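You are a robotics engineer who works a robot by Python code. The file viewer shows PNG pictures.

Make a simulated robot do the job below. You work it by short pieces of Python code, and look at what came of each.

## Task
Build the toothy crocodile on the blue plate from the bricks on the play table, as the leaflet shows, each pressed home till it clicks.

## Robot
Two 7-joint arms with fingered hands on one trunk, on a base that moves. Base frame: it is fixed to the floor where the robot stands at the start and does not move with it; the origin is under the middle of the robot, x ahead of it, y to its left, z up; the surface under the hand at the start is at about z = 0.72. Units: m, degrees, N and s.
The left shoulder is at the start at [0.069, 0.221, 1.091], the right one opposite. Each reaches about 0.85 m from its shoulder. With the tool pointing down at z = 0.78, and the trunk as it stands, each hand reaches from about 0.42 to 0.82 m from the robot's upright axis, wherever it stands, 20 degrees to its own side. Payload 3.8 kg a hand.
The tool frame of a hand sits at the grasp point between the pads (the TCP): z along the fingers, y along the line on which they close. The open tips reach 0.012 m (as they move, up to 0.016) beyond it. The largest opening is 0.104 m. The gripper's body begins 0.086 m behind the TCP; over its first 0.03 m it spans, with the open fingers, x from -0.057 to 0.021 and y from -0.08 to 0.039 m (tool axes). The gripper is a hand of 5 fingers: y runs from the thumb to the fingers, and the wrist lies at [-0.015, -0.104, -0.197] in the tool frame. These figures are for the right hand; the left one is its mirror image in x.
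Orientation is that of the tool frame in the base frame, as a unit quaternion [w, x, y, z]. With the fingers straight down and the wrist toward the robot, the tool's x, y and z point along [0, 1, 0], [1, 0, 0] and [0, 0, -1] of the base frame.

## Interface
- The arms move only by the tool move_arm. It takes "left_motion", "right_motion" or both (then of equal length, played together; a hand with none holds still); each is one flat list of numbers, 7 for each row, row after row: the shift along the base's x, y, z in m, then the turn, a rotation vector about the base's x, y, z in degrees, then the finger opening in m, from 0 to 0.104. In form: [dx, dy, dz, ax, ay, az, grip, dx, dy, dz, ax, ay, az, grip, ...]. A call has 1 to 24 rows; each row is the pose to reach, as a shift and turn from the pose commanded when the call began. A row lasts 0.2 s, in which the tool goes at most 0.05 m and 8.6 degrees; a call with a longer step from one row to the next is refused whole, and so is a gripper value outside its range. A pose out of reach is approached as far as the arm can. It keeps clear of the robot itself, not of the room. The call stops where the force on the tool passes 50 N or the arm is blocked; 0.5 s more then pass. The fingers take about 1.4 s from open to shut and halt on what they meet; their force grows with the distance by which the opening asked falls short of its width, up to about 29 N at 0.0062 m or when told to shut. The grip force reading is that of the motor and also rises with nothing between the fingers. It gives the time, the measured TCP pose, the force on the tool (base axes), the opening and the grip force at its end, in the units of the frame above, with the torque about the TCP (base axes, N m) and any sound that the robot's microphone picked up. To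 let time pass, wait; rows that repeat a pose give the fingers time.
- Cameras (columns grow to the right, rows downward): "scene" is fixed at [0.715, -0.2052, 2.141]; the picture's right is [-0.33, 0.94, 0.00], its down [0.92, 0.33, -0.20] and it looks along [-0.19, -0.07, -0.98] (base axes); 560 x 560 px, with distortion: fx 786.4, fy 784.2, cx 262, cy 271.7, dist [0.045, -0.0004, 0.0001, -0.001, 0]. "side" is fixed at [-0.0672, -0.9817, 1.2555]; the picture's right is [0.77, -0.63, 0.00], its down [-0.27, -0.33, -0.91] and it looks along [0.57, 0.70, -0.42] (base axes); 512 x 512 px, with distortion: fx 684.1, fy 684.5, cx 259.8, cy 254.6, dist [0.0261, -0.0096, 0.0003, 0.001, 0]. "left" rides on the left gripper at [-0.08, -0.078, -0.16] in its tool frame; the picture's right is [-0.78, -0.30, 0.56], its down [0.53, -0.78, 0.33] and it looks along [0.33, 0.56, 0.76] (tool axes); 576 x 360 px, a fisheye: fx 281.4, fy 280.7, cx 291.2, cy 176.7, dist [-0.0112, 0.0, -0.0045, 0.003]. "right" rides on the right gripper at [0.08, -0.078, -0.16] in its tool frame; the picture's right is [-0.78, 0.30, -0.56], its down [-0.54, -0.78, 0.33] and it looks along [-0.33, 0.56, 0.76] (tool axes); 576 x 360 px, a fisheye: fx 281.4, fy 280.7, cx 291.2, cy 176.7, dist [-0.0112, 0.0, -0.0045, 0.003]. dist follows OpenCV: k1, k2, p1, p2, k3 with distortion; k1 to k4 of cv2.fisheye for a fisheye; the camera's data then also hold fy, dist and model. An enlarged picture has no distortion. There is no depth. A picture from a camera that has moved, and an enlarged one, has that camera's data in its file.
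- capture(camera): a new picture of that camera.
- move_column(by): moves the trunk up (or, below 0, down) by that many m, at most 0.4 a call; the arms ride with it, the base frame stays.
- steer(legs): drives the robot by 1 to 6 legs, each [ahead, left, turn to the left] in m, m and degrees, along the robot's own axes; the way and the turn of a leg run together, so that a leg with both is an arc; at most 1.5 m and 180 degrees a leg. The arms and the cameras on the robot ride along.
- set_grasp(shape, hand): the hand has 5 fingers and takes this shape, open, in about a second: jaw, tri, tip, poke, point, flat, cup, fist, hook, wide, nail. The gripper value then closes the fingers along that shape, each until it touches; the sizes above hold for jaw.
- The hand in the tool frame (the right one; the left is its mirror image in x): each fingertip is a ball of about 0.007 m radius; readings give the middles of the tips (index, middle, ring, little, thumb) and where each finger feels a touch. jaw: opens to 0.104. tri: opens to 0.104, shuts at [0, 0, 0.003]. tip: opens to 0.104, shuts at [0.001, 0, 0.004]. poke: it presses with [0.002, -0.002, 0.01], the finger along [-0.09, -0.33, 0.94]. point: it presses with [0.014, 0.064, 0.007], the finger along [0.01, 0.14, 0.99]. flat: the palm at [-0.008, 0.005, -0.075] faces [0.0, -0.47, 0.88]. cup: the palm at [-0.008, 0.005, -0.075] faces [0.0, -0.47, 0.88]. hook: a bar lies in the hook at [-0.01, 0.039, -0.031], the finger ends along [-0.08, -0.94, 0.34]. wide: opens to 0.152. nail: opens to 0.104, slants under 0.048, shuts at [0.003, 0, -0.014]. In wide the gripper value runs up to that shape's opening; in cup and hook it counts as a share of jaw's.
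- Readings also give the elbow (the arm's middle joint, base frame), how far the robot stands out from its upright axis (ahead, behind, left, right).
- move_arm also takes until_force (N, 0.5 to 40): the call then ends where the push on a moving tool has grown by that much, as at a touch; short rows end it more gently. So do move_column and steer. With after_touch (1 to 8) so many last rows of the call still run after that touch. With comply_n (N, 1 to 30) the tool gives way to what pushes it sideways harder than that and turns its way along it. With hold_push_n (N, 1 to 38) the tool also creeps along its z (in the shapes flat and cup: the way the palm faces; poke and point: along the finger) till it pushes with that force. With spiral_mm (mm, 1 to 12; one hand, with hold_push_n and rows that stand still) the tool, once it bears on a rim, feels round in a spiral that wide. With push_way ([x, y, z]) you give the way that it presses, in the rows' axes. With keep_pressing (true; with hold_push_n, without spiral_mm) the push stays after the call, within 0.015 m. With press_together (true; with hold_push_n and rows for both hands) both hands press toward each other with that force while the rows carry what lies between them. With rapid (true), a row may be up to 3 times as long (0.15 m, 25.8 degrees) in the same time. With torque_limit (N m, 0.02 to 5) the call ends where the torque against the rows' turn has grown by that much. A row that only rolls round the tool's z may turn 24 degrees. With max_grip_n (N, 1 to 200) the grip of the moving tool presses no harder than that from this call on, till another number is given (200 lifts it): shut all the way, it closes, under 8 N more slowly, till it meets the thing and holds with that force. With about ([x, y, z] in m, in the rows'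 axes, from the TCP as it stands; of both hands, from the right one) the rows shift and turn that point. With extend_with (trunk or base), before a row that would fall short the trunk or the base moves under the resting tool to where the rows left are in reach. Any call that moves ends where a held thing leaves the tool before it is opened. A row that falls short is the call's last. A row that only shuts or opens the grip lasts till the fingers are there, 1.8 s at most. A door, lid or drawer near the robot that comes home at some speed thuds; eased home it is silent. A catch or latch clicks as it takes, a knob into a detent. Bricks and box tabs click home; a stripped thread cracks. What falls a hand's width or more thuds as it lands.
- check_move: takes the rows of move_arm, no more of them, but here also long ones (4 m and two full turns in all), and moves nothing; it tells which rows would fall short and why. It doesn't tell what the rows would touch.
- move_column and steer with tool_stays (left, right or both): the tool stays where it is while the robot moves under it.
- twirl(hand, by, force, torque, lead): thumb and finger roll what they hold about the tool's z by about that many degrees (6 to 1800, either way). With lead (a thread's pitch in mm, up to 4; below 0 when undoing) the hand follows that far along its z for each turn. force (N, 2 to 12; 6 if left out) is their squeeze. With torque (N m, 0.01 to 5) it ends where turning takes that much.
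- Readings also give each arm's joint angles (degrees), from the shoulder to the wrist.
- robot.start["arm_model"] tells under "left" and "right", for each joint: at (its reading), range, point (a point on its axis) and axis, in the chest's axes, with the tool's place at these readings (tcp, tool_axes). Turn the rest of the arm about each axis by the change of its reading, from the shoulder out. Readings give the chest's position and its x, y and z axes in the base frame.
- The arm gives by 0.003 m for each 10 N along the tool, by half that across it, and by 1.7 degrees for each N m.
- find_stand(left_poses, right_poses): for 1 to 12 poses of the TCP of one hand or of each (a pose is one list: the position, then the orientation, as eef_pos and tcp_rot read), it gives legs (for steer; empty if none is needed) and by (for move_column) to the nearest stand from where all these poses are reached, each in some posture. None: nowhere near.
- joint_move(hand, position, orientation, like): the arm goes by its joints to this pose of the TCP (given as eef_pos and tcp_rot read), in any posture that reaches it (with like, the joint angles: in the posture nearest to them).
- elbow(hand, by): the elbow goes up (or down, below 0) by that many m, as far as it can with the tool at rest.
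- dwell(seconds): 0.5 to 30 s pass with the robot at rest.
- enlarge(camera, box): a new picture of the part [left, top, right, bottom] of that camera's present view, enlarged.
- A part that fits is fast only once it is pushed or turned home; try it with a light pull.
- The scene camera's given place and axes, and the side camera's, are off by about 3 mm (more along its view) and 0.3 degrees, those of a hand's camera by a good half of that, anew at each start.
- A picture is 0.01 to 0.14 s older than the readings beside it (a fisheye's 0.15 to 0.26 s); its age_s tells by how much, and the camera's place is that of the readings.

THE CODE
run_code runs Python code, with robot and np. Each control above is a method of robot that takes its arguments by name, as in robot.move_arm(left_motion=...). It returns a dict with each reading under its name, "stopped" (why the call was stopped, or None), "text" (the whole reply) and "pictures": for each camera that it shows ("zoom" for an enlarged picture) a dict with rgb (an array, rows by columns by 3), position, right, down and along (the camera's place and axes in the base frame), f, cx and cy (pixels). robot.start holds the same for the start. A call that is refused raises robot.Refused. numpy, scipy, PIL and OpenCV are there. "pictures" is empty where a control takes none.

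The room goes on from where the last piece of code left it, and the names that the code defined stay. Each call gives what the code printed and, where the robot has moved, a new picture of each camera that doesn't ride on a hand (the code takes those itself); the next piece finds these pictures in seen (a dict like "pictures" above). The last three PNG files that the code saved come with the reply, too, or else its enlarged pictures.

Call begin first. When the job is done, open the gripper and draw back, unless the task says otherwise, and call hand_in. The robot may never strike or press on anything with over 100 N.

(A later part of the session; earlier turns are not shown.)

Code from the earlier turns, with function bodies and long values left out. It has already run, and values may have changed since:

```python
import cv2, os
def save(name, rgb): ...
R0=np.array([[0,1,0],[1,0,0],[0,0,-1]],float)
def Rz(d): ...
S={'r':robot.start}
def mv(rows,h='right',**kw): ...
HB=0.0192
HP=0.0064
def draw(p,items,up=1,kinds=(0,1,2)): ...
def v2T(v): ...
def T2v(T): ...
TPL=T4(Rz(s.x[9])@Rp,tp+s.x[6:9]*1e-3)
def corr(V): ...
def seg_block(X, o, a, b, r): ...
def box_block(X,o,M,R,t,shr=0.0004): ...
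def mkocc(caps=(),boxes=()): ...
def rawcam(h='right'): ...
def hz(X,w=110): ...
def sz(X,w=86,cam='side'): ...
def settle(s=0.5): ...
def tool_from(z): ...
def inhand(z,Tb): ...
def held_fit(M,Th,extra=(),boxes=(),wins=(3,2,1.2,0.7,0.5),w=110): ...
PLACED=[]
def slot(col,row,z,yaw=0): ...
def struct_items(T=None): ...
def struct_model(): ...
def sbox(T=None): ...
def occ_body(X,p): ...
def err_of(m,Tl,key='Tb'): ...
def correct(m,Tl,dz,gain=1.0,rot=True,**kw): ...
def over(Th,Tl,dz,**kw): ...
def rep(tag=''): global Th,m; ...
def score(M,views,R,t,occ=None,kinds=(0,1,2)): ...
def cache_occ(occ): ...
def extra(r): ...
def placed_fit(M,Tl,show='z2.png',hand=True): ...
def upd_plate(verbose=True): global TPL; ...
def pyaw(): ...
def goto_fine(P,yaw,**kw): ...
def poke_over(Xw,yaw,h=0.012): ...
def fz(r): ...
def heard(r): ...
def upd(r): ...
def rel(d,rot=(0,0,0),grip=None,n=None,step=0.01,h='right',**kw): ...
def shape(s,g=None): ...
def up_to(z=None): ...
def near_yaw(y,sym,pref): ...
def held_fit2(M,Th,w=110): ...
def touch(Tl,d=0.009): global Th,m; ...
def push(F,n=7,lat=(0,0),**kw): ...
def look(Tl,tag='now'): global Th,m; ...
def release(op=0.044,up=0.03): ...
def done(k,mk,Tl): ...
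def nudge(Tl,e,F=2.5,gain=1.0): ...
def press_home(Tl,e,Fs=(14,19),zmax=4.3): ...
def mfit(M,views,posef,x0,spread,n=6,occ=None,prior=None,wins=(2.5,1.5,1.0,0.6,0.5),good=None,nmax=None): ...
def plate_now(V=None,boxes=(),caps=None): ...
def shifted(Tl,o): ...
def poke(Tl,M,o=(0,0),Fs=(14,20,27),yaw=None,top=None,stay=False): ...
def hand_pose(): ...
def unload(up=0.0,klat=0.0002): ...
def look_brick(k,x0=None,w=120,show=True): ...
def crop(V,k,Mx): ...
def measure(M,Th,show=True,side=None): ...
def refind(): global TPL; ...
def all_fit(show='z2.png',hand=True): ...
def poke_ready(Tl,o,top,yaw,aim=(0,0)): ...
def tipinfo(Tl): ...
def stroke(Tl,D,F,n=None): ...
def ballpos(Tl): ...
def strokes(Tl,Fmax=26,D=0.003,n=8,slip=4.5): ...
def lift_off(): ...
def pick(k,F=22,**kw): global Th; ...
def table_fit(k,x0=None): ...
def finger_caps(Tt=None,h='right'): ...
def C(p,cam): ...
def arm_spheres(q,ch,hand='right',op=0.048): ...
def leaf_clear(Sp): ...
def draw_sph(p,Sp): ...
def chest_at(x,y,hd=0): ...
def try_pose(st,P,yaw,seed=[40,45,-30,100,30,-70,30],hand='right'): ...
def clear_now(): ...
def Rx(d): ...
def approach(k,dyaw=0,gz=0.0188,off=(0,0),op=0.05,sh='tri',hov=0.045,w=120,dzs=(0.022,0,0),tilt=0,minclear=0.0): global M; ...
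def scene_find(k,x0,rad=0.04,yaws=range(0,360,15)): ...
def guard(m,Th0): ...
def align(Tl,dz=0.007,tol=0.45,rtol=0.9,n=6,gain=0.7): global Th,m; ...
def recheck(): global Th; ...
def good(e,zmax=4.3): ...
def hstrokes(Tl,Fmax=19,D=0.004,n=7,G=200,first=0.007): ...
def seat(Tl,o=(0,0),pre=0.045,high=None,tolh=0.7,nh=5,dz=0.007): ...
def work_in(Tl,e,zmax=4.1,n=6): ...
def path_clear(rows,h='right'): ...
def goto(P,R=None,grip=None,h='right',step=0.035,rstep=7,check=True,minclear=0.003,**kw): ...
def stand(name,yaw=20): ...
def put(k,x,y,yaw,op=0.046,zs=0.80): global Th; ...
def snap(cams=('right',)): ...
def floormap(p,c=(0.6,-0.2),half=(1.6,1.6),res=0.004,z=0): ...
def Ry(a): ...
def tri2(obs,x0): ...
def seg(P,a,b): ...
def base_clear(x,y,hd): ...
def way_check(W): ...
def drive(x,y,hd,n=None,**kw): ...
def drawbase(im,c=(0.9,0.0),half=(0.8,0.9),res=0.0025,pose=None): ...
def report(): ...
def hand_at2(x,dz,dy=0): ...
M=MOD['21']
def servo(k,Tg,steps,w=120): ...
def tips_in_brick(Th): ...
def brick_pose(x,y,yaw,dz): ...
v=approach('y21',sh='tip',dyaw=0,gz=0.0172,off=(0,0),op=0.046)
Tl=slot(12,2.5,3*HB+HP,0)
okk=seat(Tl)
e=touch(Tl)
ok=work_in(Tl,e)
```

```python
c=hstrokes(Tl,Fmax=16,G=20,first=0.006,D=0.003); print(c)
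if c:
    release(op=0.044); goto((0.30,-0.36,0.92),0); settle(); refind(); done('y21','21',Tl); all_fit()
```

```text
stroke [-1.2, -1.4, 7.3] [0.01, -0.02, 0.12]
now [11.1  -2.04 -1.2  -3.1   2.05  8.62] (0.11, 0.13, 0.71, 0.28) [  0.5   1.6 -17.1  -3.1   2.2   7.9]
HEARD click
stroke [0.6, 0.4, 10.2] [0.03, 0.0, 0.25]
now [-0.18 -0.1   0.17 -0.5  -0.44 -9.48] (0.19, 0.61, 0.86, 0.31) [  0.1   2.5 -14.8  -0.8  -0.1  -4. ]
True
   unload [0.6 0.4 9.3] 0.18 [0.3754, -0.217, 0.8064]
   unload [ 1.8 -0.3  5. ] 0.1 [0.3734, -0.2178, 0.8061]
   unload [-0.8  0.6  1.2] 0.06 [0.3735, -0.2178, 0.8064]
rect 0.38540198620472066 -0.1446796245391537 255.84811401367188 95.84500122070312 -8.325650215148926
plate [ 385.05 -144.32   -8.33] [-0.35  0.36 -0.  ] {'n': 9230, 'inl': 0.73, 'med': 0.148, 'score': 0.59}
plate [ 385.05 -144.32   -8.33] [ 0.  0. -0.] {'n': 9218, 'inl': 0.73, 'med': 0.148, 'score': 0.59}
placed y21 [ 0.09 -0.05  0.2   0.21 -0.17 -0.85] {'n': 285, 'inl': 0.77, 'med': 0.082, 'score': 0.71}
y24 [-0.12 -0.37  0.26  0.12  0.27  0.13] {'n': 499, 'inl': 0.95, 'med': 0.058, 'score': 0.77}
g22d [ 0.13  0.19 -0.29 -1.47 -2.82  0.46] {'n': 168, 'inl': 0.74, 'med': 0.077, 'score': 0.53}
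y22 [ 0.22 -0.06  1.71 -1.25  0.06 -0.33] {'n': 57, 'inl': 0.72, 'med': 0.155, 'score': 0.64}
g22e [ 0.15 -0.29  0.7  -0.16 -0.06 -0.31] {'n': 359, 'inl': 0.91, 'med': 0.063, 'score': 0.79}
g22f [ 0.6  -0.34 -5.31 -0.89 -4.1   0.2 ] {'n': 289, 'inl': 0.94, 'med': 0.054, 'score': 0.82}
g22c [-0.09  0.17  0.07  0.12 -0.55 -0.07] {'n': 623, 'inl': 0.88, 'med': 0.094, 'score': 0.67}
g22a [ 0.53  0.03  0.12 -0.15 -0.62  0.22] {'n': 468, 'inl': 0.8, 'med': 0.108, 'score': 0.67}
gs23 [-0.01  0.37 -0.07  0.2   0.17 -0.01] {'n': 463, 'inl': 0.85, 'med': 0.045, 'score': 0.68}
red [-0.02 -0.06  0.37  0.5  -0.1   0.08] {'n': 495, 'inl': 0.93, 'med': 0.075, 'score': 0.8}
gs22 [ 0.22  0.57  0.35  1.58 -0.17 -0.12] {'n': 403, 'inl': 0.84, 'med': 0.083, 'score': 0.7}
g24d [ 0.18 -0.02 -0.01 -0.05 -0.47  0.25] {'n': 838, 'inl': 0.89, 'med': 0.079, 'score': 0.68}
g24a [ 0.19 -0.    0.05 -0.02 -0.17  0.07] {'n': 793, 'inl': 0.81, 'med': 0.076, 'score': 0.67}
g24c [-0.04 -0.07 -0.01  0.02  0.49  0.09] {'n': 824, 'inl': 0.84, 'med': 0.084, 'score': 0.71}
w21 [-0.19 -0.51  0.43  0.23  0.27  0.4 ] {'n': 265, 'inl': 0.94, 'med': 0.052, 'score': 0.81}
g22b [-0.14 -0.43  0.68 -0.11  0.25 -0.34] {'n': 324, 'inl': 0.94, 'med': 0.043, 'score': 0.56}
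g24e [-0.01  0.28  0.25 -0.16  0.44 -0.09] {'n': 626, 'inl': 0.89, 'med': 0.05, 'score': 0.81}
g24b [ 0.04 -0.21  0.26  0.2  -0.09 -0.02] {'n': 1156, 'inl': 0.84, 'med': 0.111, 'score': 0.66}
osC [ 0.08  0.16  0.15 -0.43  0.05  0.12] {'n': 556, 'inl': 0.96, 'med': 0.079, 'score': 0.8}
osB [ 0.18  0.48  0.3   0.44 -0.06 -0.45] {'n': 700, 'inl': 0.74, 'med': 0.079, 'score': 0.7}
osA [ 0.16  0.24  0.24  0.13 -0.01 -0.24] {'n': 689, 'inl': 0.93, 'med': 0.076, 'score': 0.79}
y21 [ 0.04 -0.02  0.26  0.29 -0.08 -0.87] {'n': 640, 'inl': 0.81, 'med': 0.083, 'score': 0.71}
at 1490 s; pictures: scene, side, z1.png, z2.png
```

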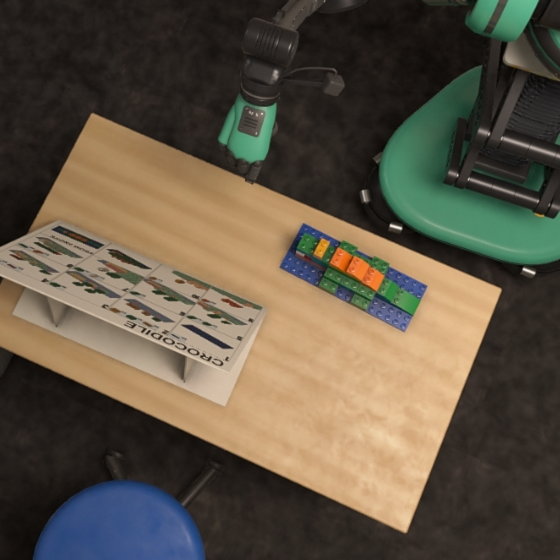

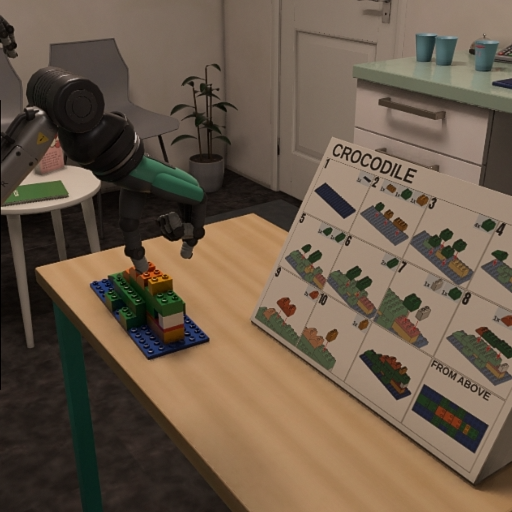

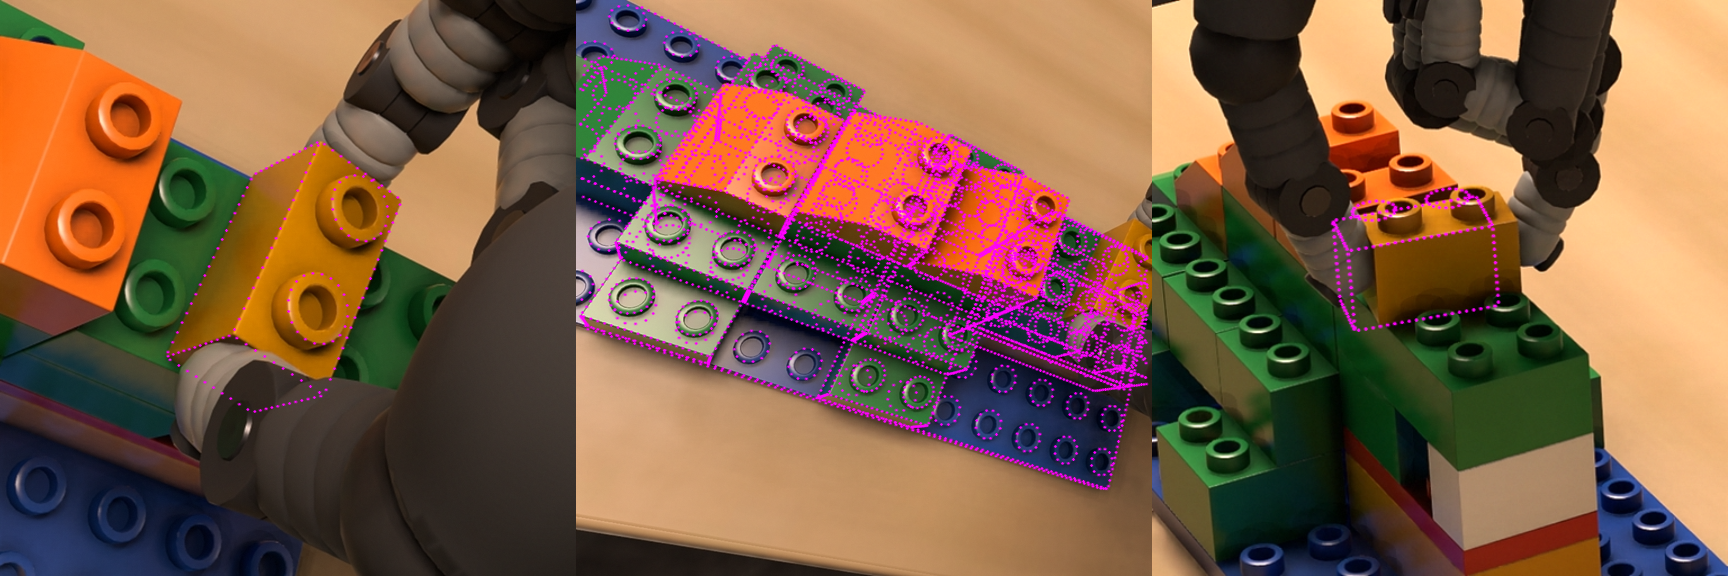

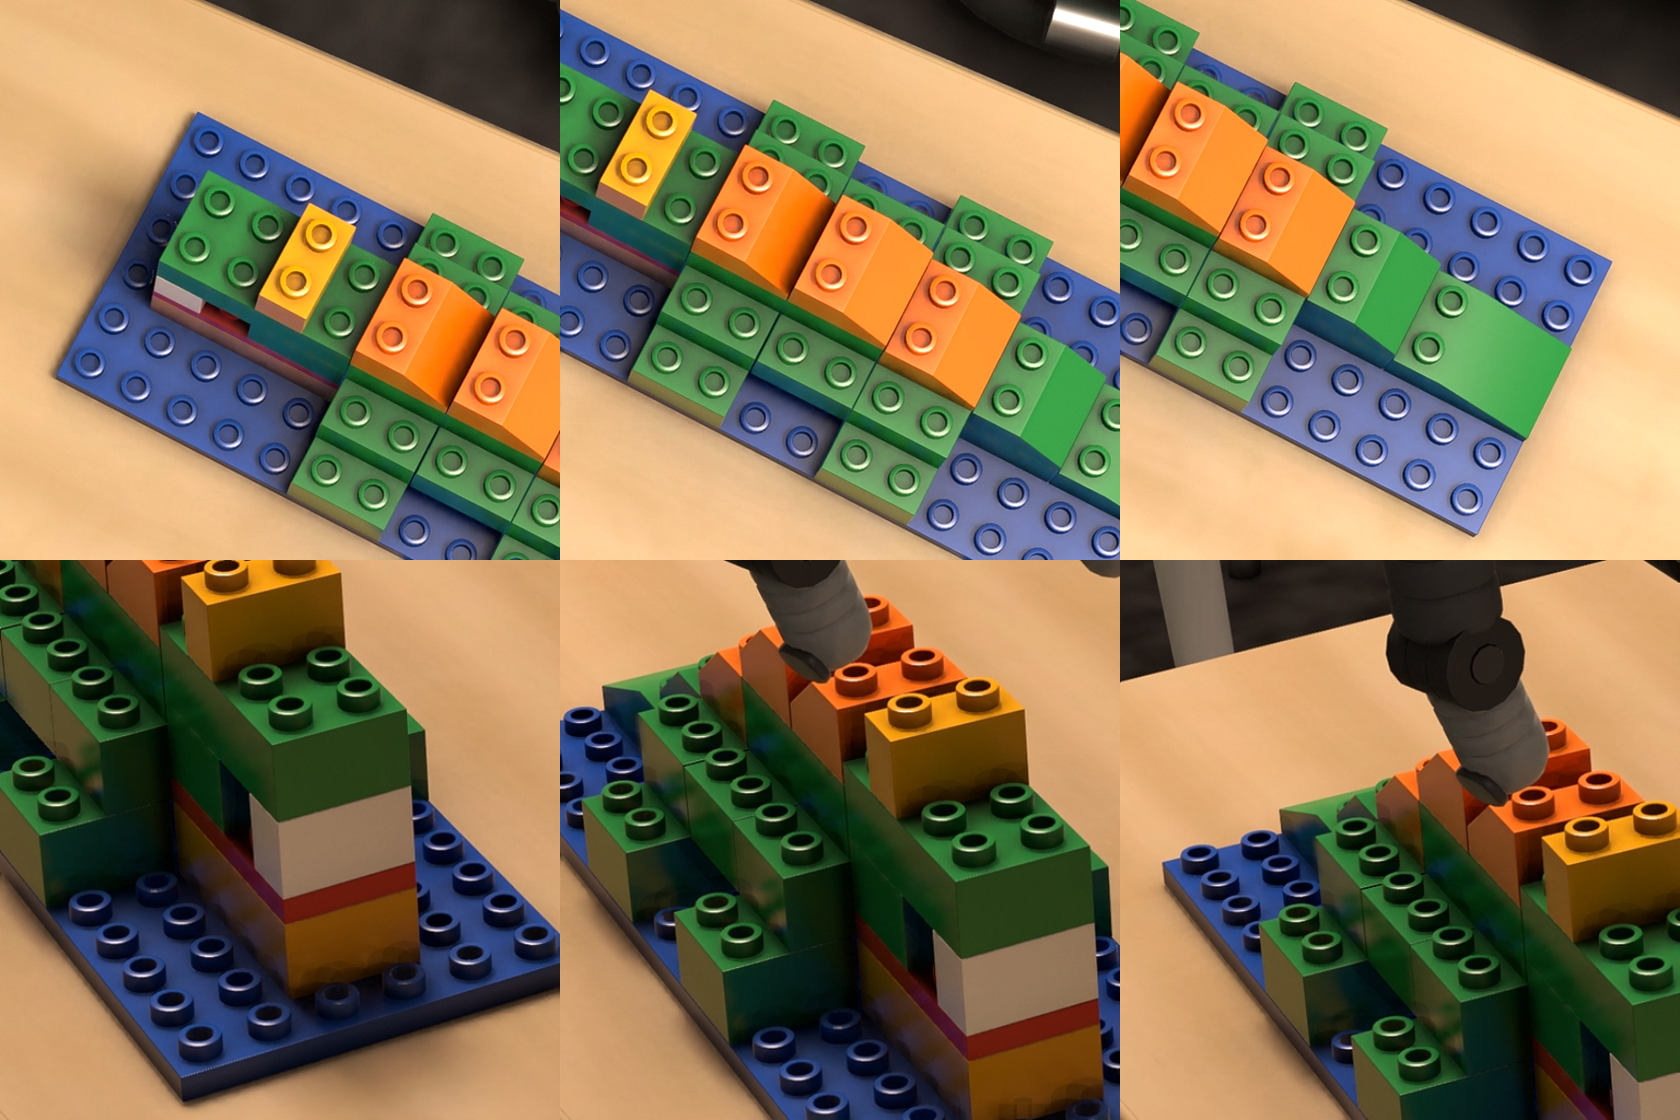

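```python
Xc=TPL[:3,3]+[0,0,0.03]
ims=[]
goto((0.27,-0.25,0.88),Rz(15)@Ry(-25)@R0); settle(1.0); z=hz(Xc,250); ims.append(z); print(z['position'])
goto((0.33,-0.22,0.92),15); goto((0.47,-0.03,0.92),10); goto((0.56,-0.04,0.88),Rz(0)@Ry(15)@R0); settle(1.0); z=hz(Xc,250); ims.append(z); print(z['position'])
save('z1.png',np.hstack([cv2.resize(np.clip(v['rgb']*1.2,0,255).astype(np.uint8),(900,900),interpolation=cv2.INTER_CUBIC) for v in ims]))
for k,mk,Tl_ in PLACED:
    if k in('g22f','g22e','g22c','g22a'):
        Tb=TPL@Tl_; print(k,np.round(Tb[:3,3],3))
report()
```

```text
[ 0.11851036 -0.2046037   0.99022346]
[0.52849705 0.04368757 1.05272263]
g22e [ 0.412 -0.181  0.726]
g22f [ 0.421 -0.117  0.726]
g22c [ 0.349 -0.171  0.726]
g22a [ 0.358 -0.108  0.726]
[0.561, -0.0373, 0.8786] [78.6, 16.2, -37.6, 61.9, 35.5, -92.8, 22.7] [0.2209, -0.1635, 0.987] (0.181, 34) [-0.1, 0.3, 0.9]
at 1497 s; pictures: scene, side, z1.png
```

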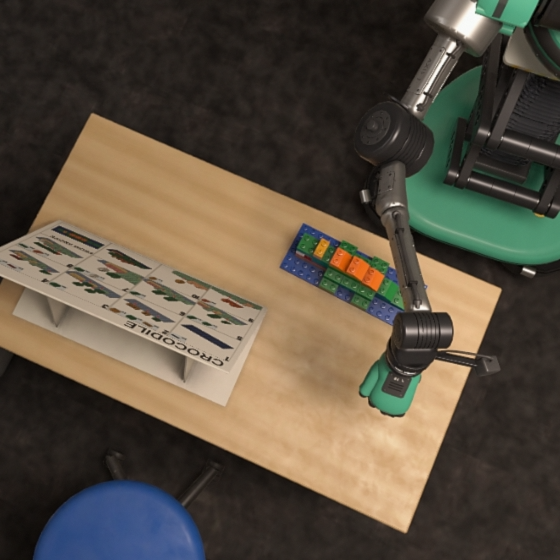

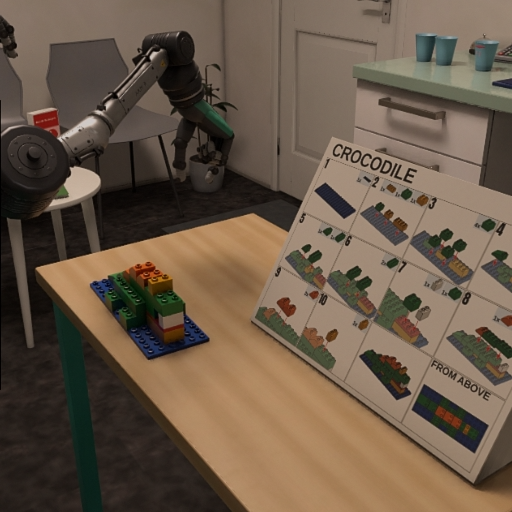

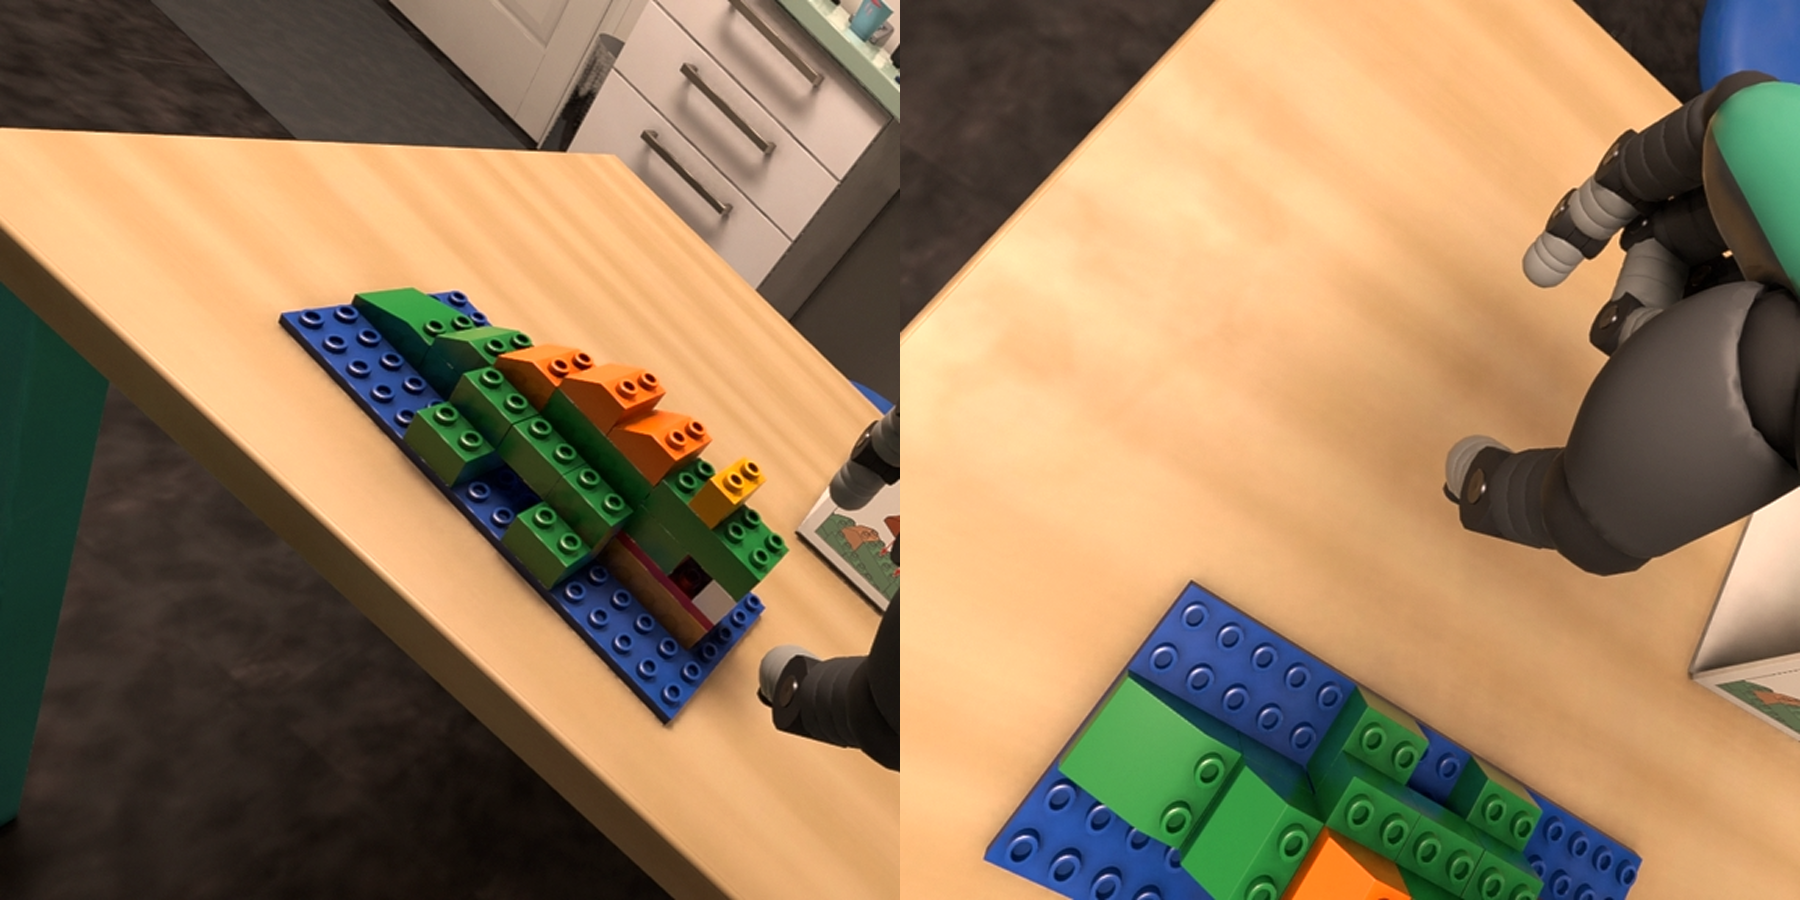

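```python
goto((0.47,-0.03,0.95),10); goto((0.33,-0.18,0.98),15); shape('jaw',0.104); settle()
drive(-0.25,0.12,0); r=settle(1.0); print(r['right_opening'],r['left_opening'],r['right_eef_pos'],r['left_eef_pos'])
upd_plate()
for k,mk,T in PLACED:
    print(k,mk,'col %.1f row %.1f layer %.2f yaw %d'%(7.5-T[1,3]/0.016,2.5+T[0,3]/0.016,(T[2,3]-HP)/HB,round(np.degrees(np.arctan2(T[1,0],T[0,0])))))
Z=[robot.enlarge(camera='side',box=bx)['pictures']['zoom']['rgb'] for bx in ([350,170,440,260],[405,195,495,285],[422,215,512,305],[280,215,370,305],[315,235,405,325],[365,260,455,350])]
Z=[cv2.resize(np.clip(z*1.4,0,255).astype(np.uint8),(600,600),interpolation=cv2.INTER_CUBIC) for z in Z]
save('z1.png',np.vstack([np.hstack(Z[:3]),np.hstack(Z[3:])]))
p0=robot.start['pictures']; now={c:robot.capture(camera=c)['pictures'][c]['rgb'] for c in('scene','side')}
save('z2.png',np.vstack([np.hstack([cv2.resize(np.asarray(x),(640,640)) for x in (p0[c]['rgb'],now[c])]) for c in('scene','side')]))
```

```text
drive None [-0.2483, 0.1184, 0.1] (np.float64(0.338), 'legFL', {'legFL': 0.34, 'legBL': 0.73, 'desk': 1.44, 'side': 0.89, 'stool': 0.83})
0.0981 0.1037 [0.1985, -0.1826, 0.9792] [0.231, 0.3566, 1.052]
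plate [ 385.06 -144.31   -8.33] [0. 0. 0.] {'n': 9564, 'inl': 0.73, 'med': 0.148, 'score': 0.6}
y24 24 col 12.5 row 2.5 layer 0.00 yaw 0
g22d 22 col 3.5 row 2.5 layer 0.00 yaw 0
y22 22 col 7.5 row 2.5 layer 0.00 yaw 0
g22e 22 col 9.5 row 4.5 layer 0.00 yaw 0
g22f 22 col 5.5 row 4.5 layer 0.00 yaw 0
g22c 22 col 9.5 row 0.5 layer 0.00 yaw 90
g22a 22 col 5.5 row 0.5 layer 0.00 yaw 90
gs23 s23 col 1.0 row 2.5 layer 0.00 yaw 0
red p24 col 12.5 row 2.5 layer 1.00 yaw 0
gs22 s22 col 3.5 row 2.5 layer 1.00 yaw 0
g24d 24 col 7.5 row 2.5 layer 1.00 yaw -90
g24a 24 col 9.5 row 2.5 layer 1.00 yaw -90
g24c 24 col 5.5 row 2.5 layer 1.00 yaw 90
w21 21 col 14.0 row 2.5 layer 1.33 yaw 0
g22b 22 col 11.5 row 2.5 layer 1.33 yaw 0
g24e 24 col 8.5 row 2.5 layer 2.00 yaw 0
g24b 24 col 12.5 row 2.5 layer 2.33 yaw 0
osC s22 col 5.5 row 2.5 layer 2.00 yaw 0
osB s22 col 9.5 row 2.5 layer 3.00 yaw 0
osA s22 col 7.5 row 2.5 layer 3.00 yaw 0
y21 21 col 12.0 row 2.5 layer 3.33 yaw 0
at 1506 s; pictures: scene, side, z1.png, z2.png
```

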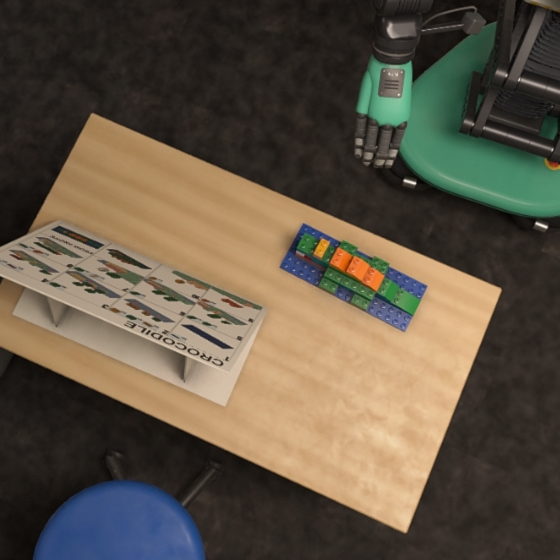

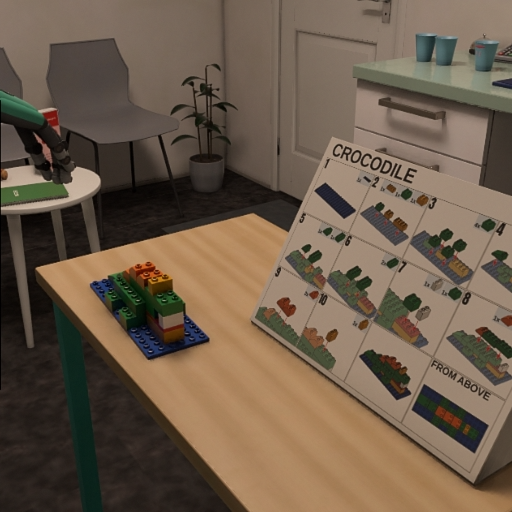

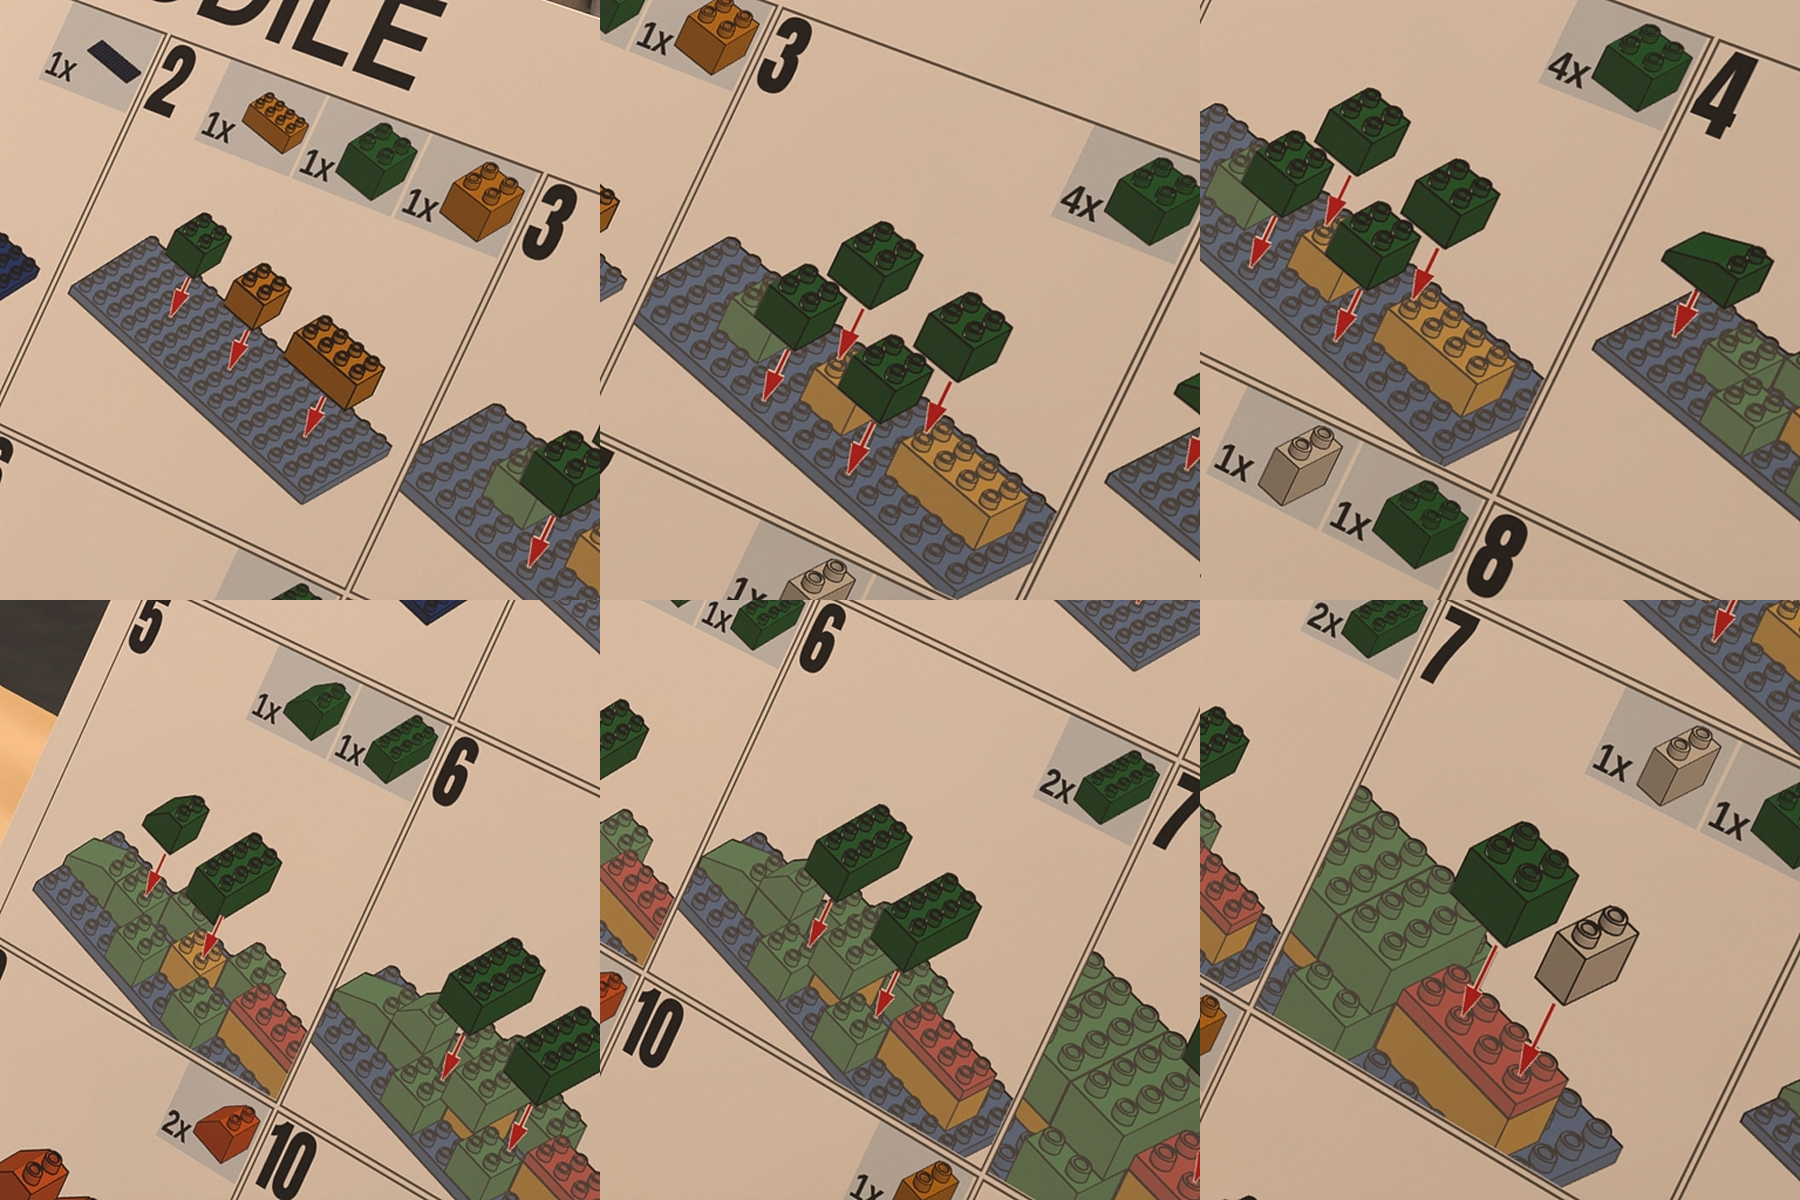

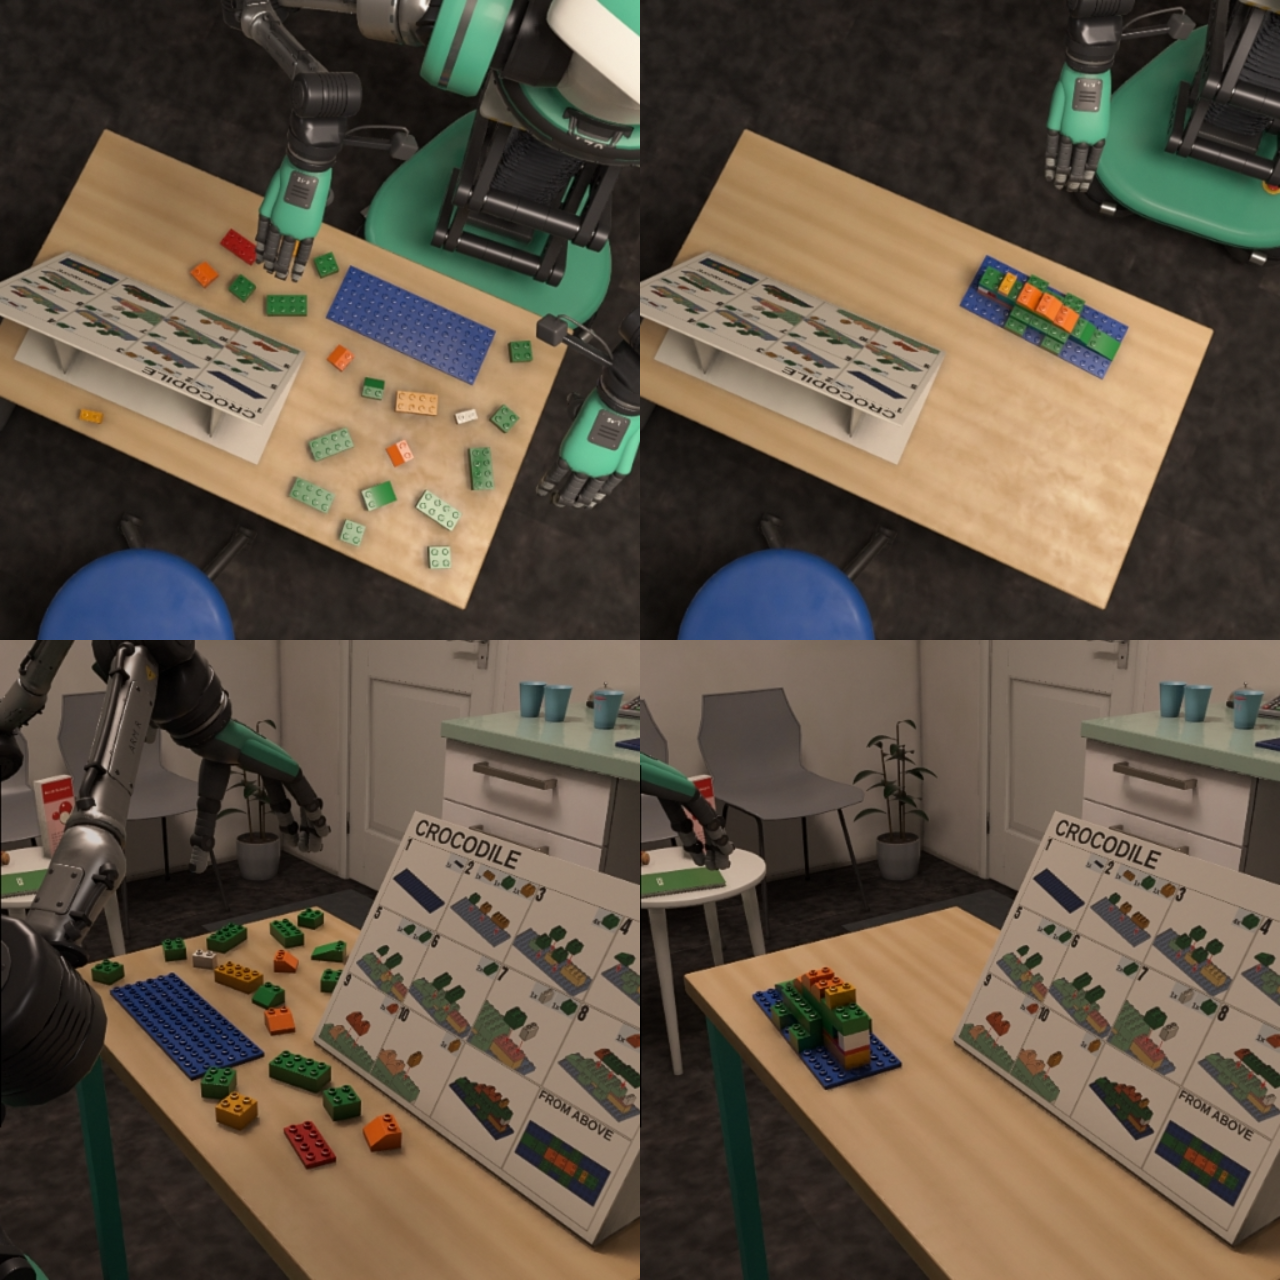

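Request:
hand_in()

```text
Handed in.
```

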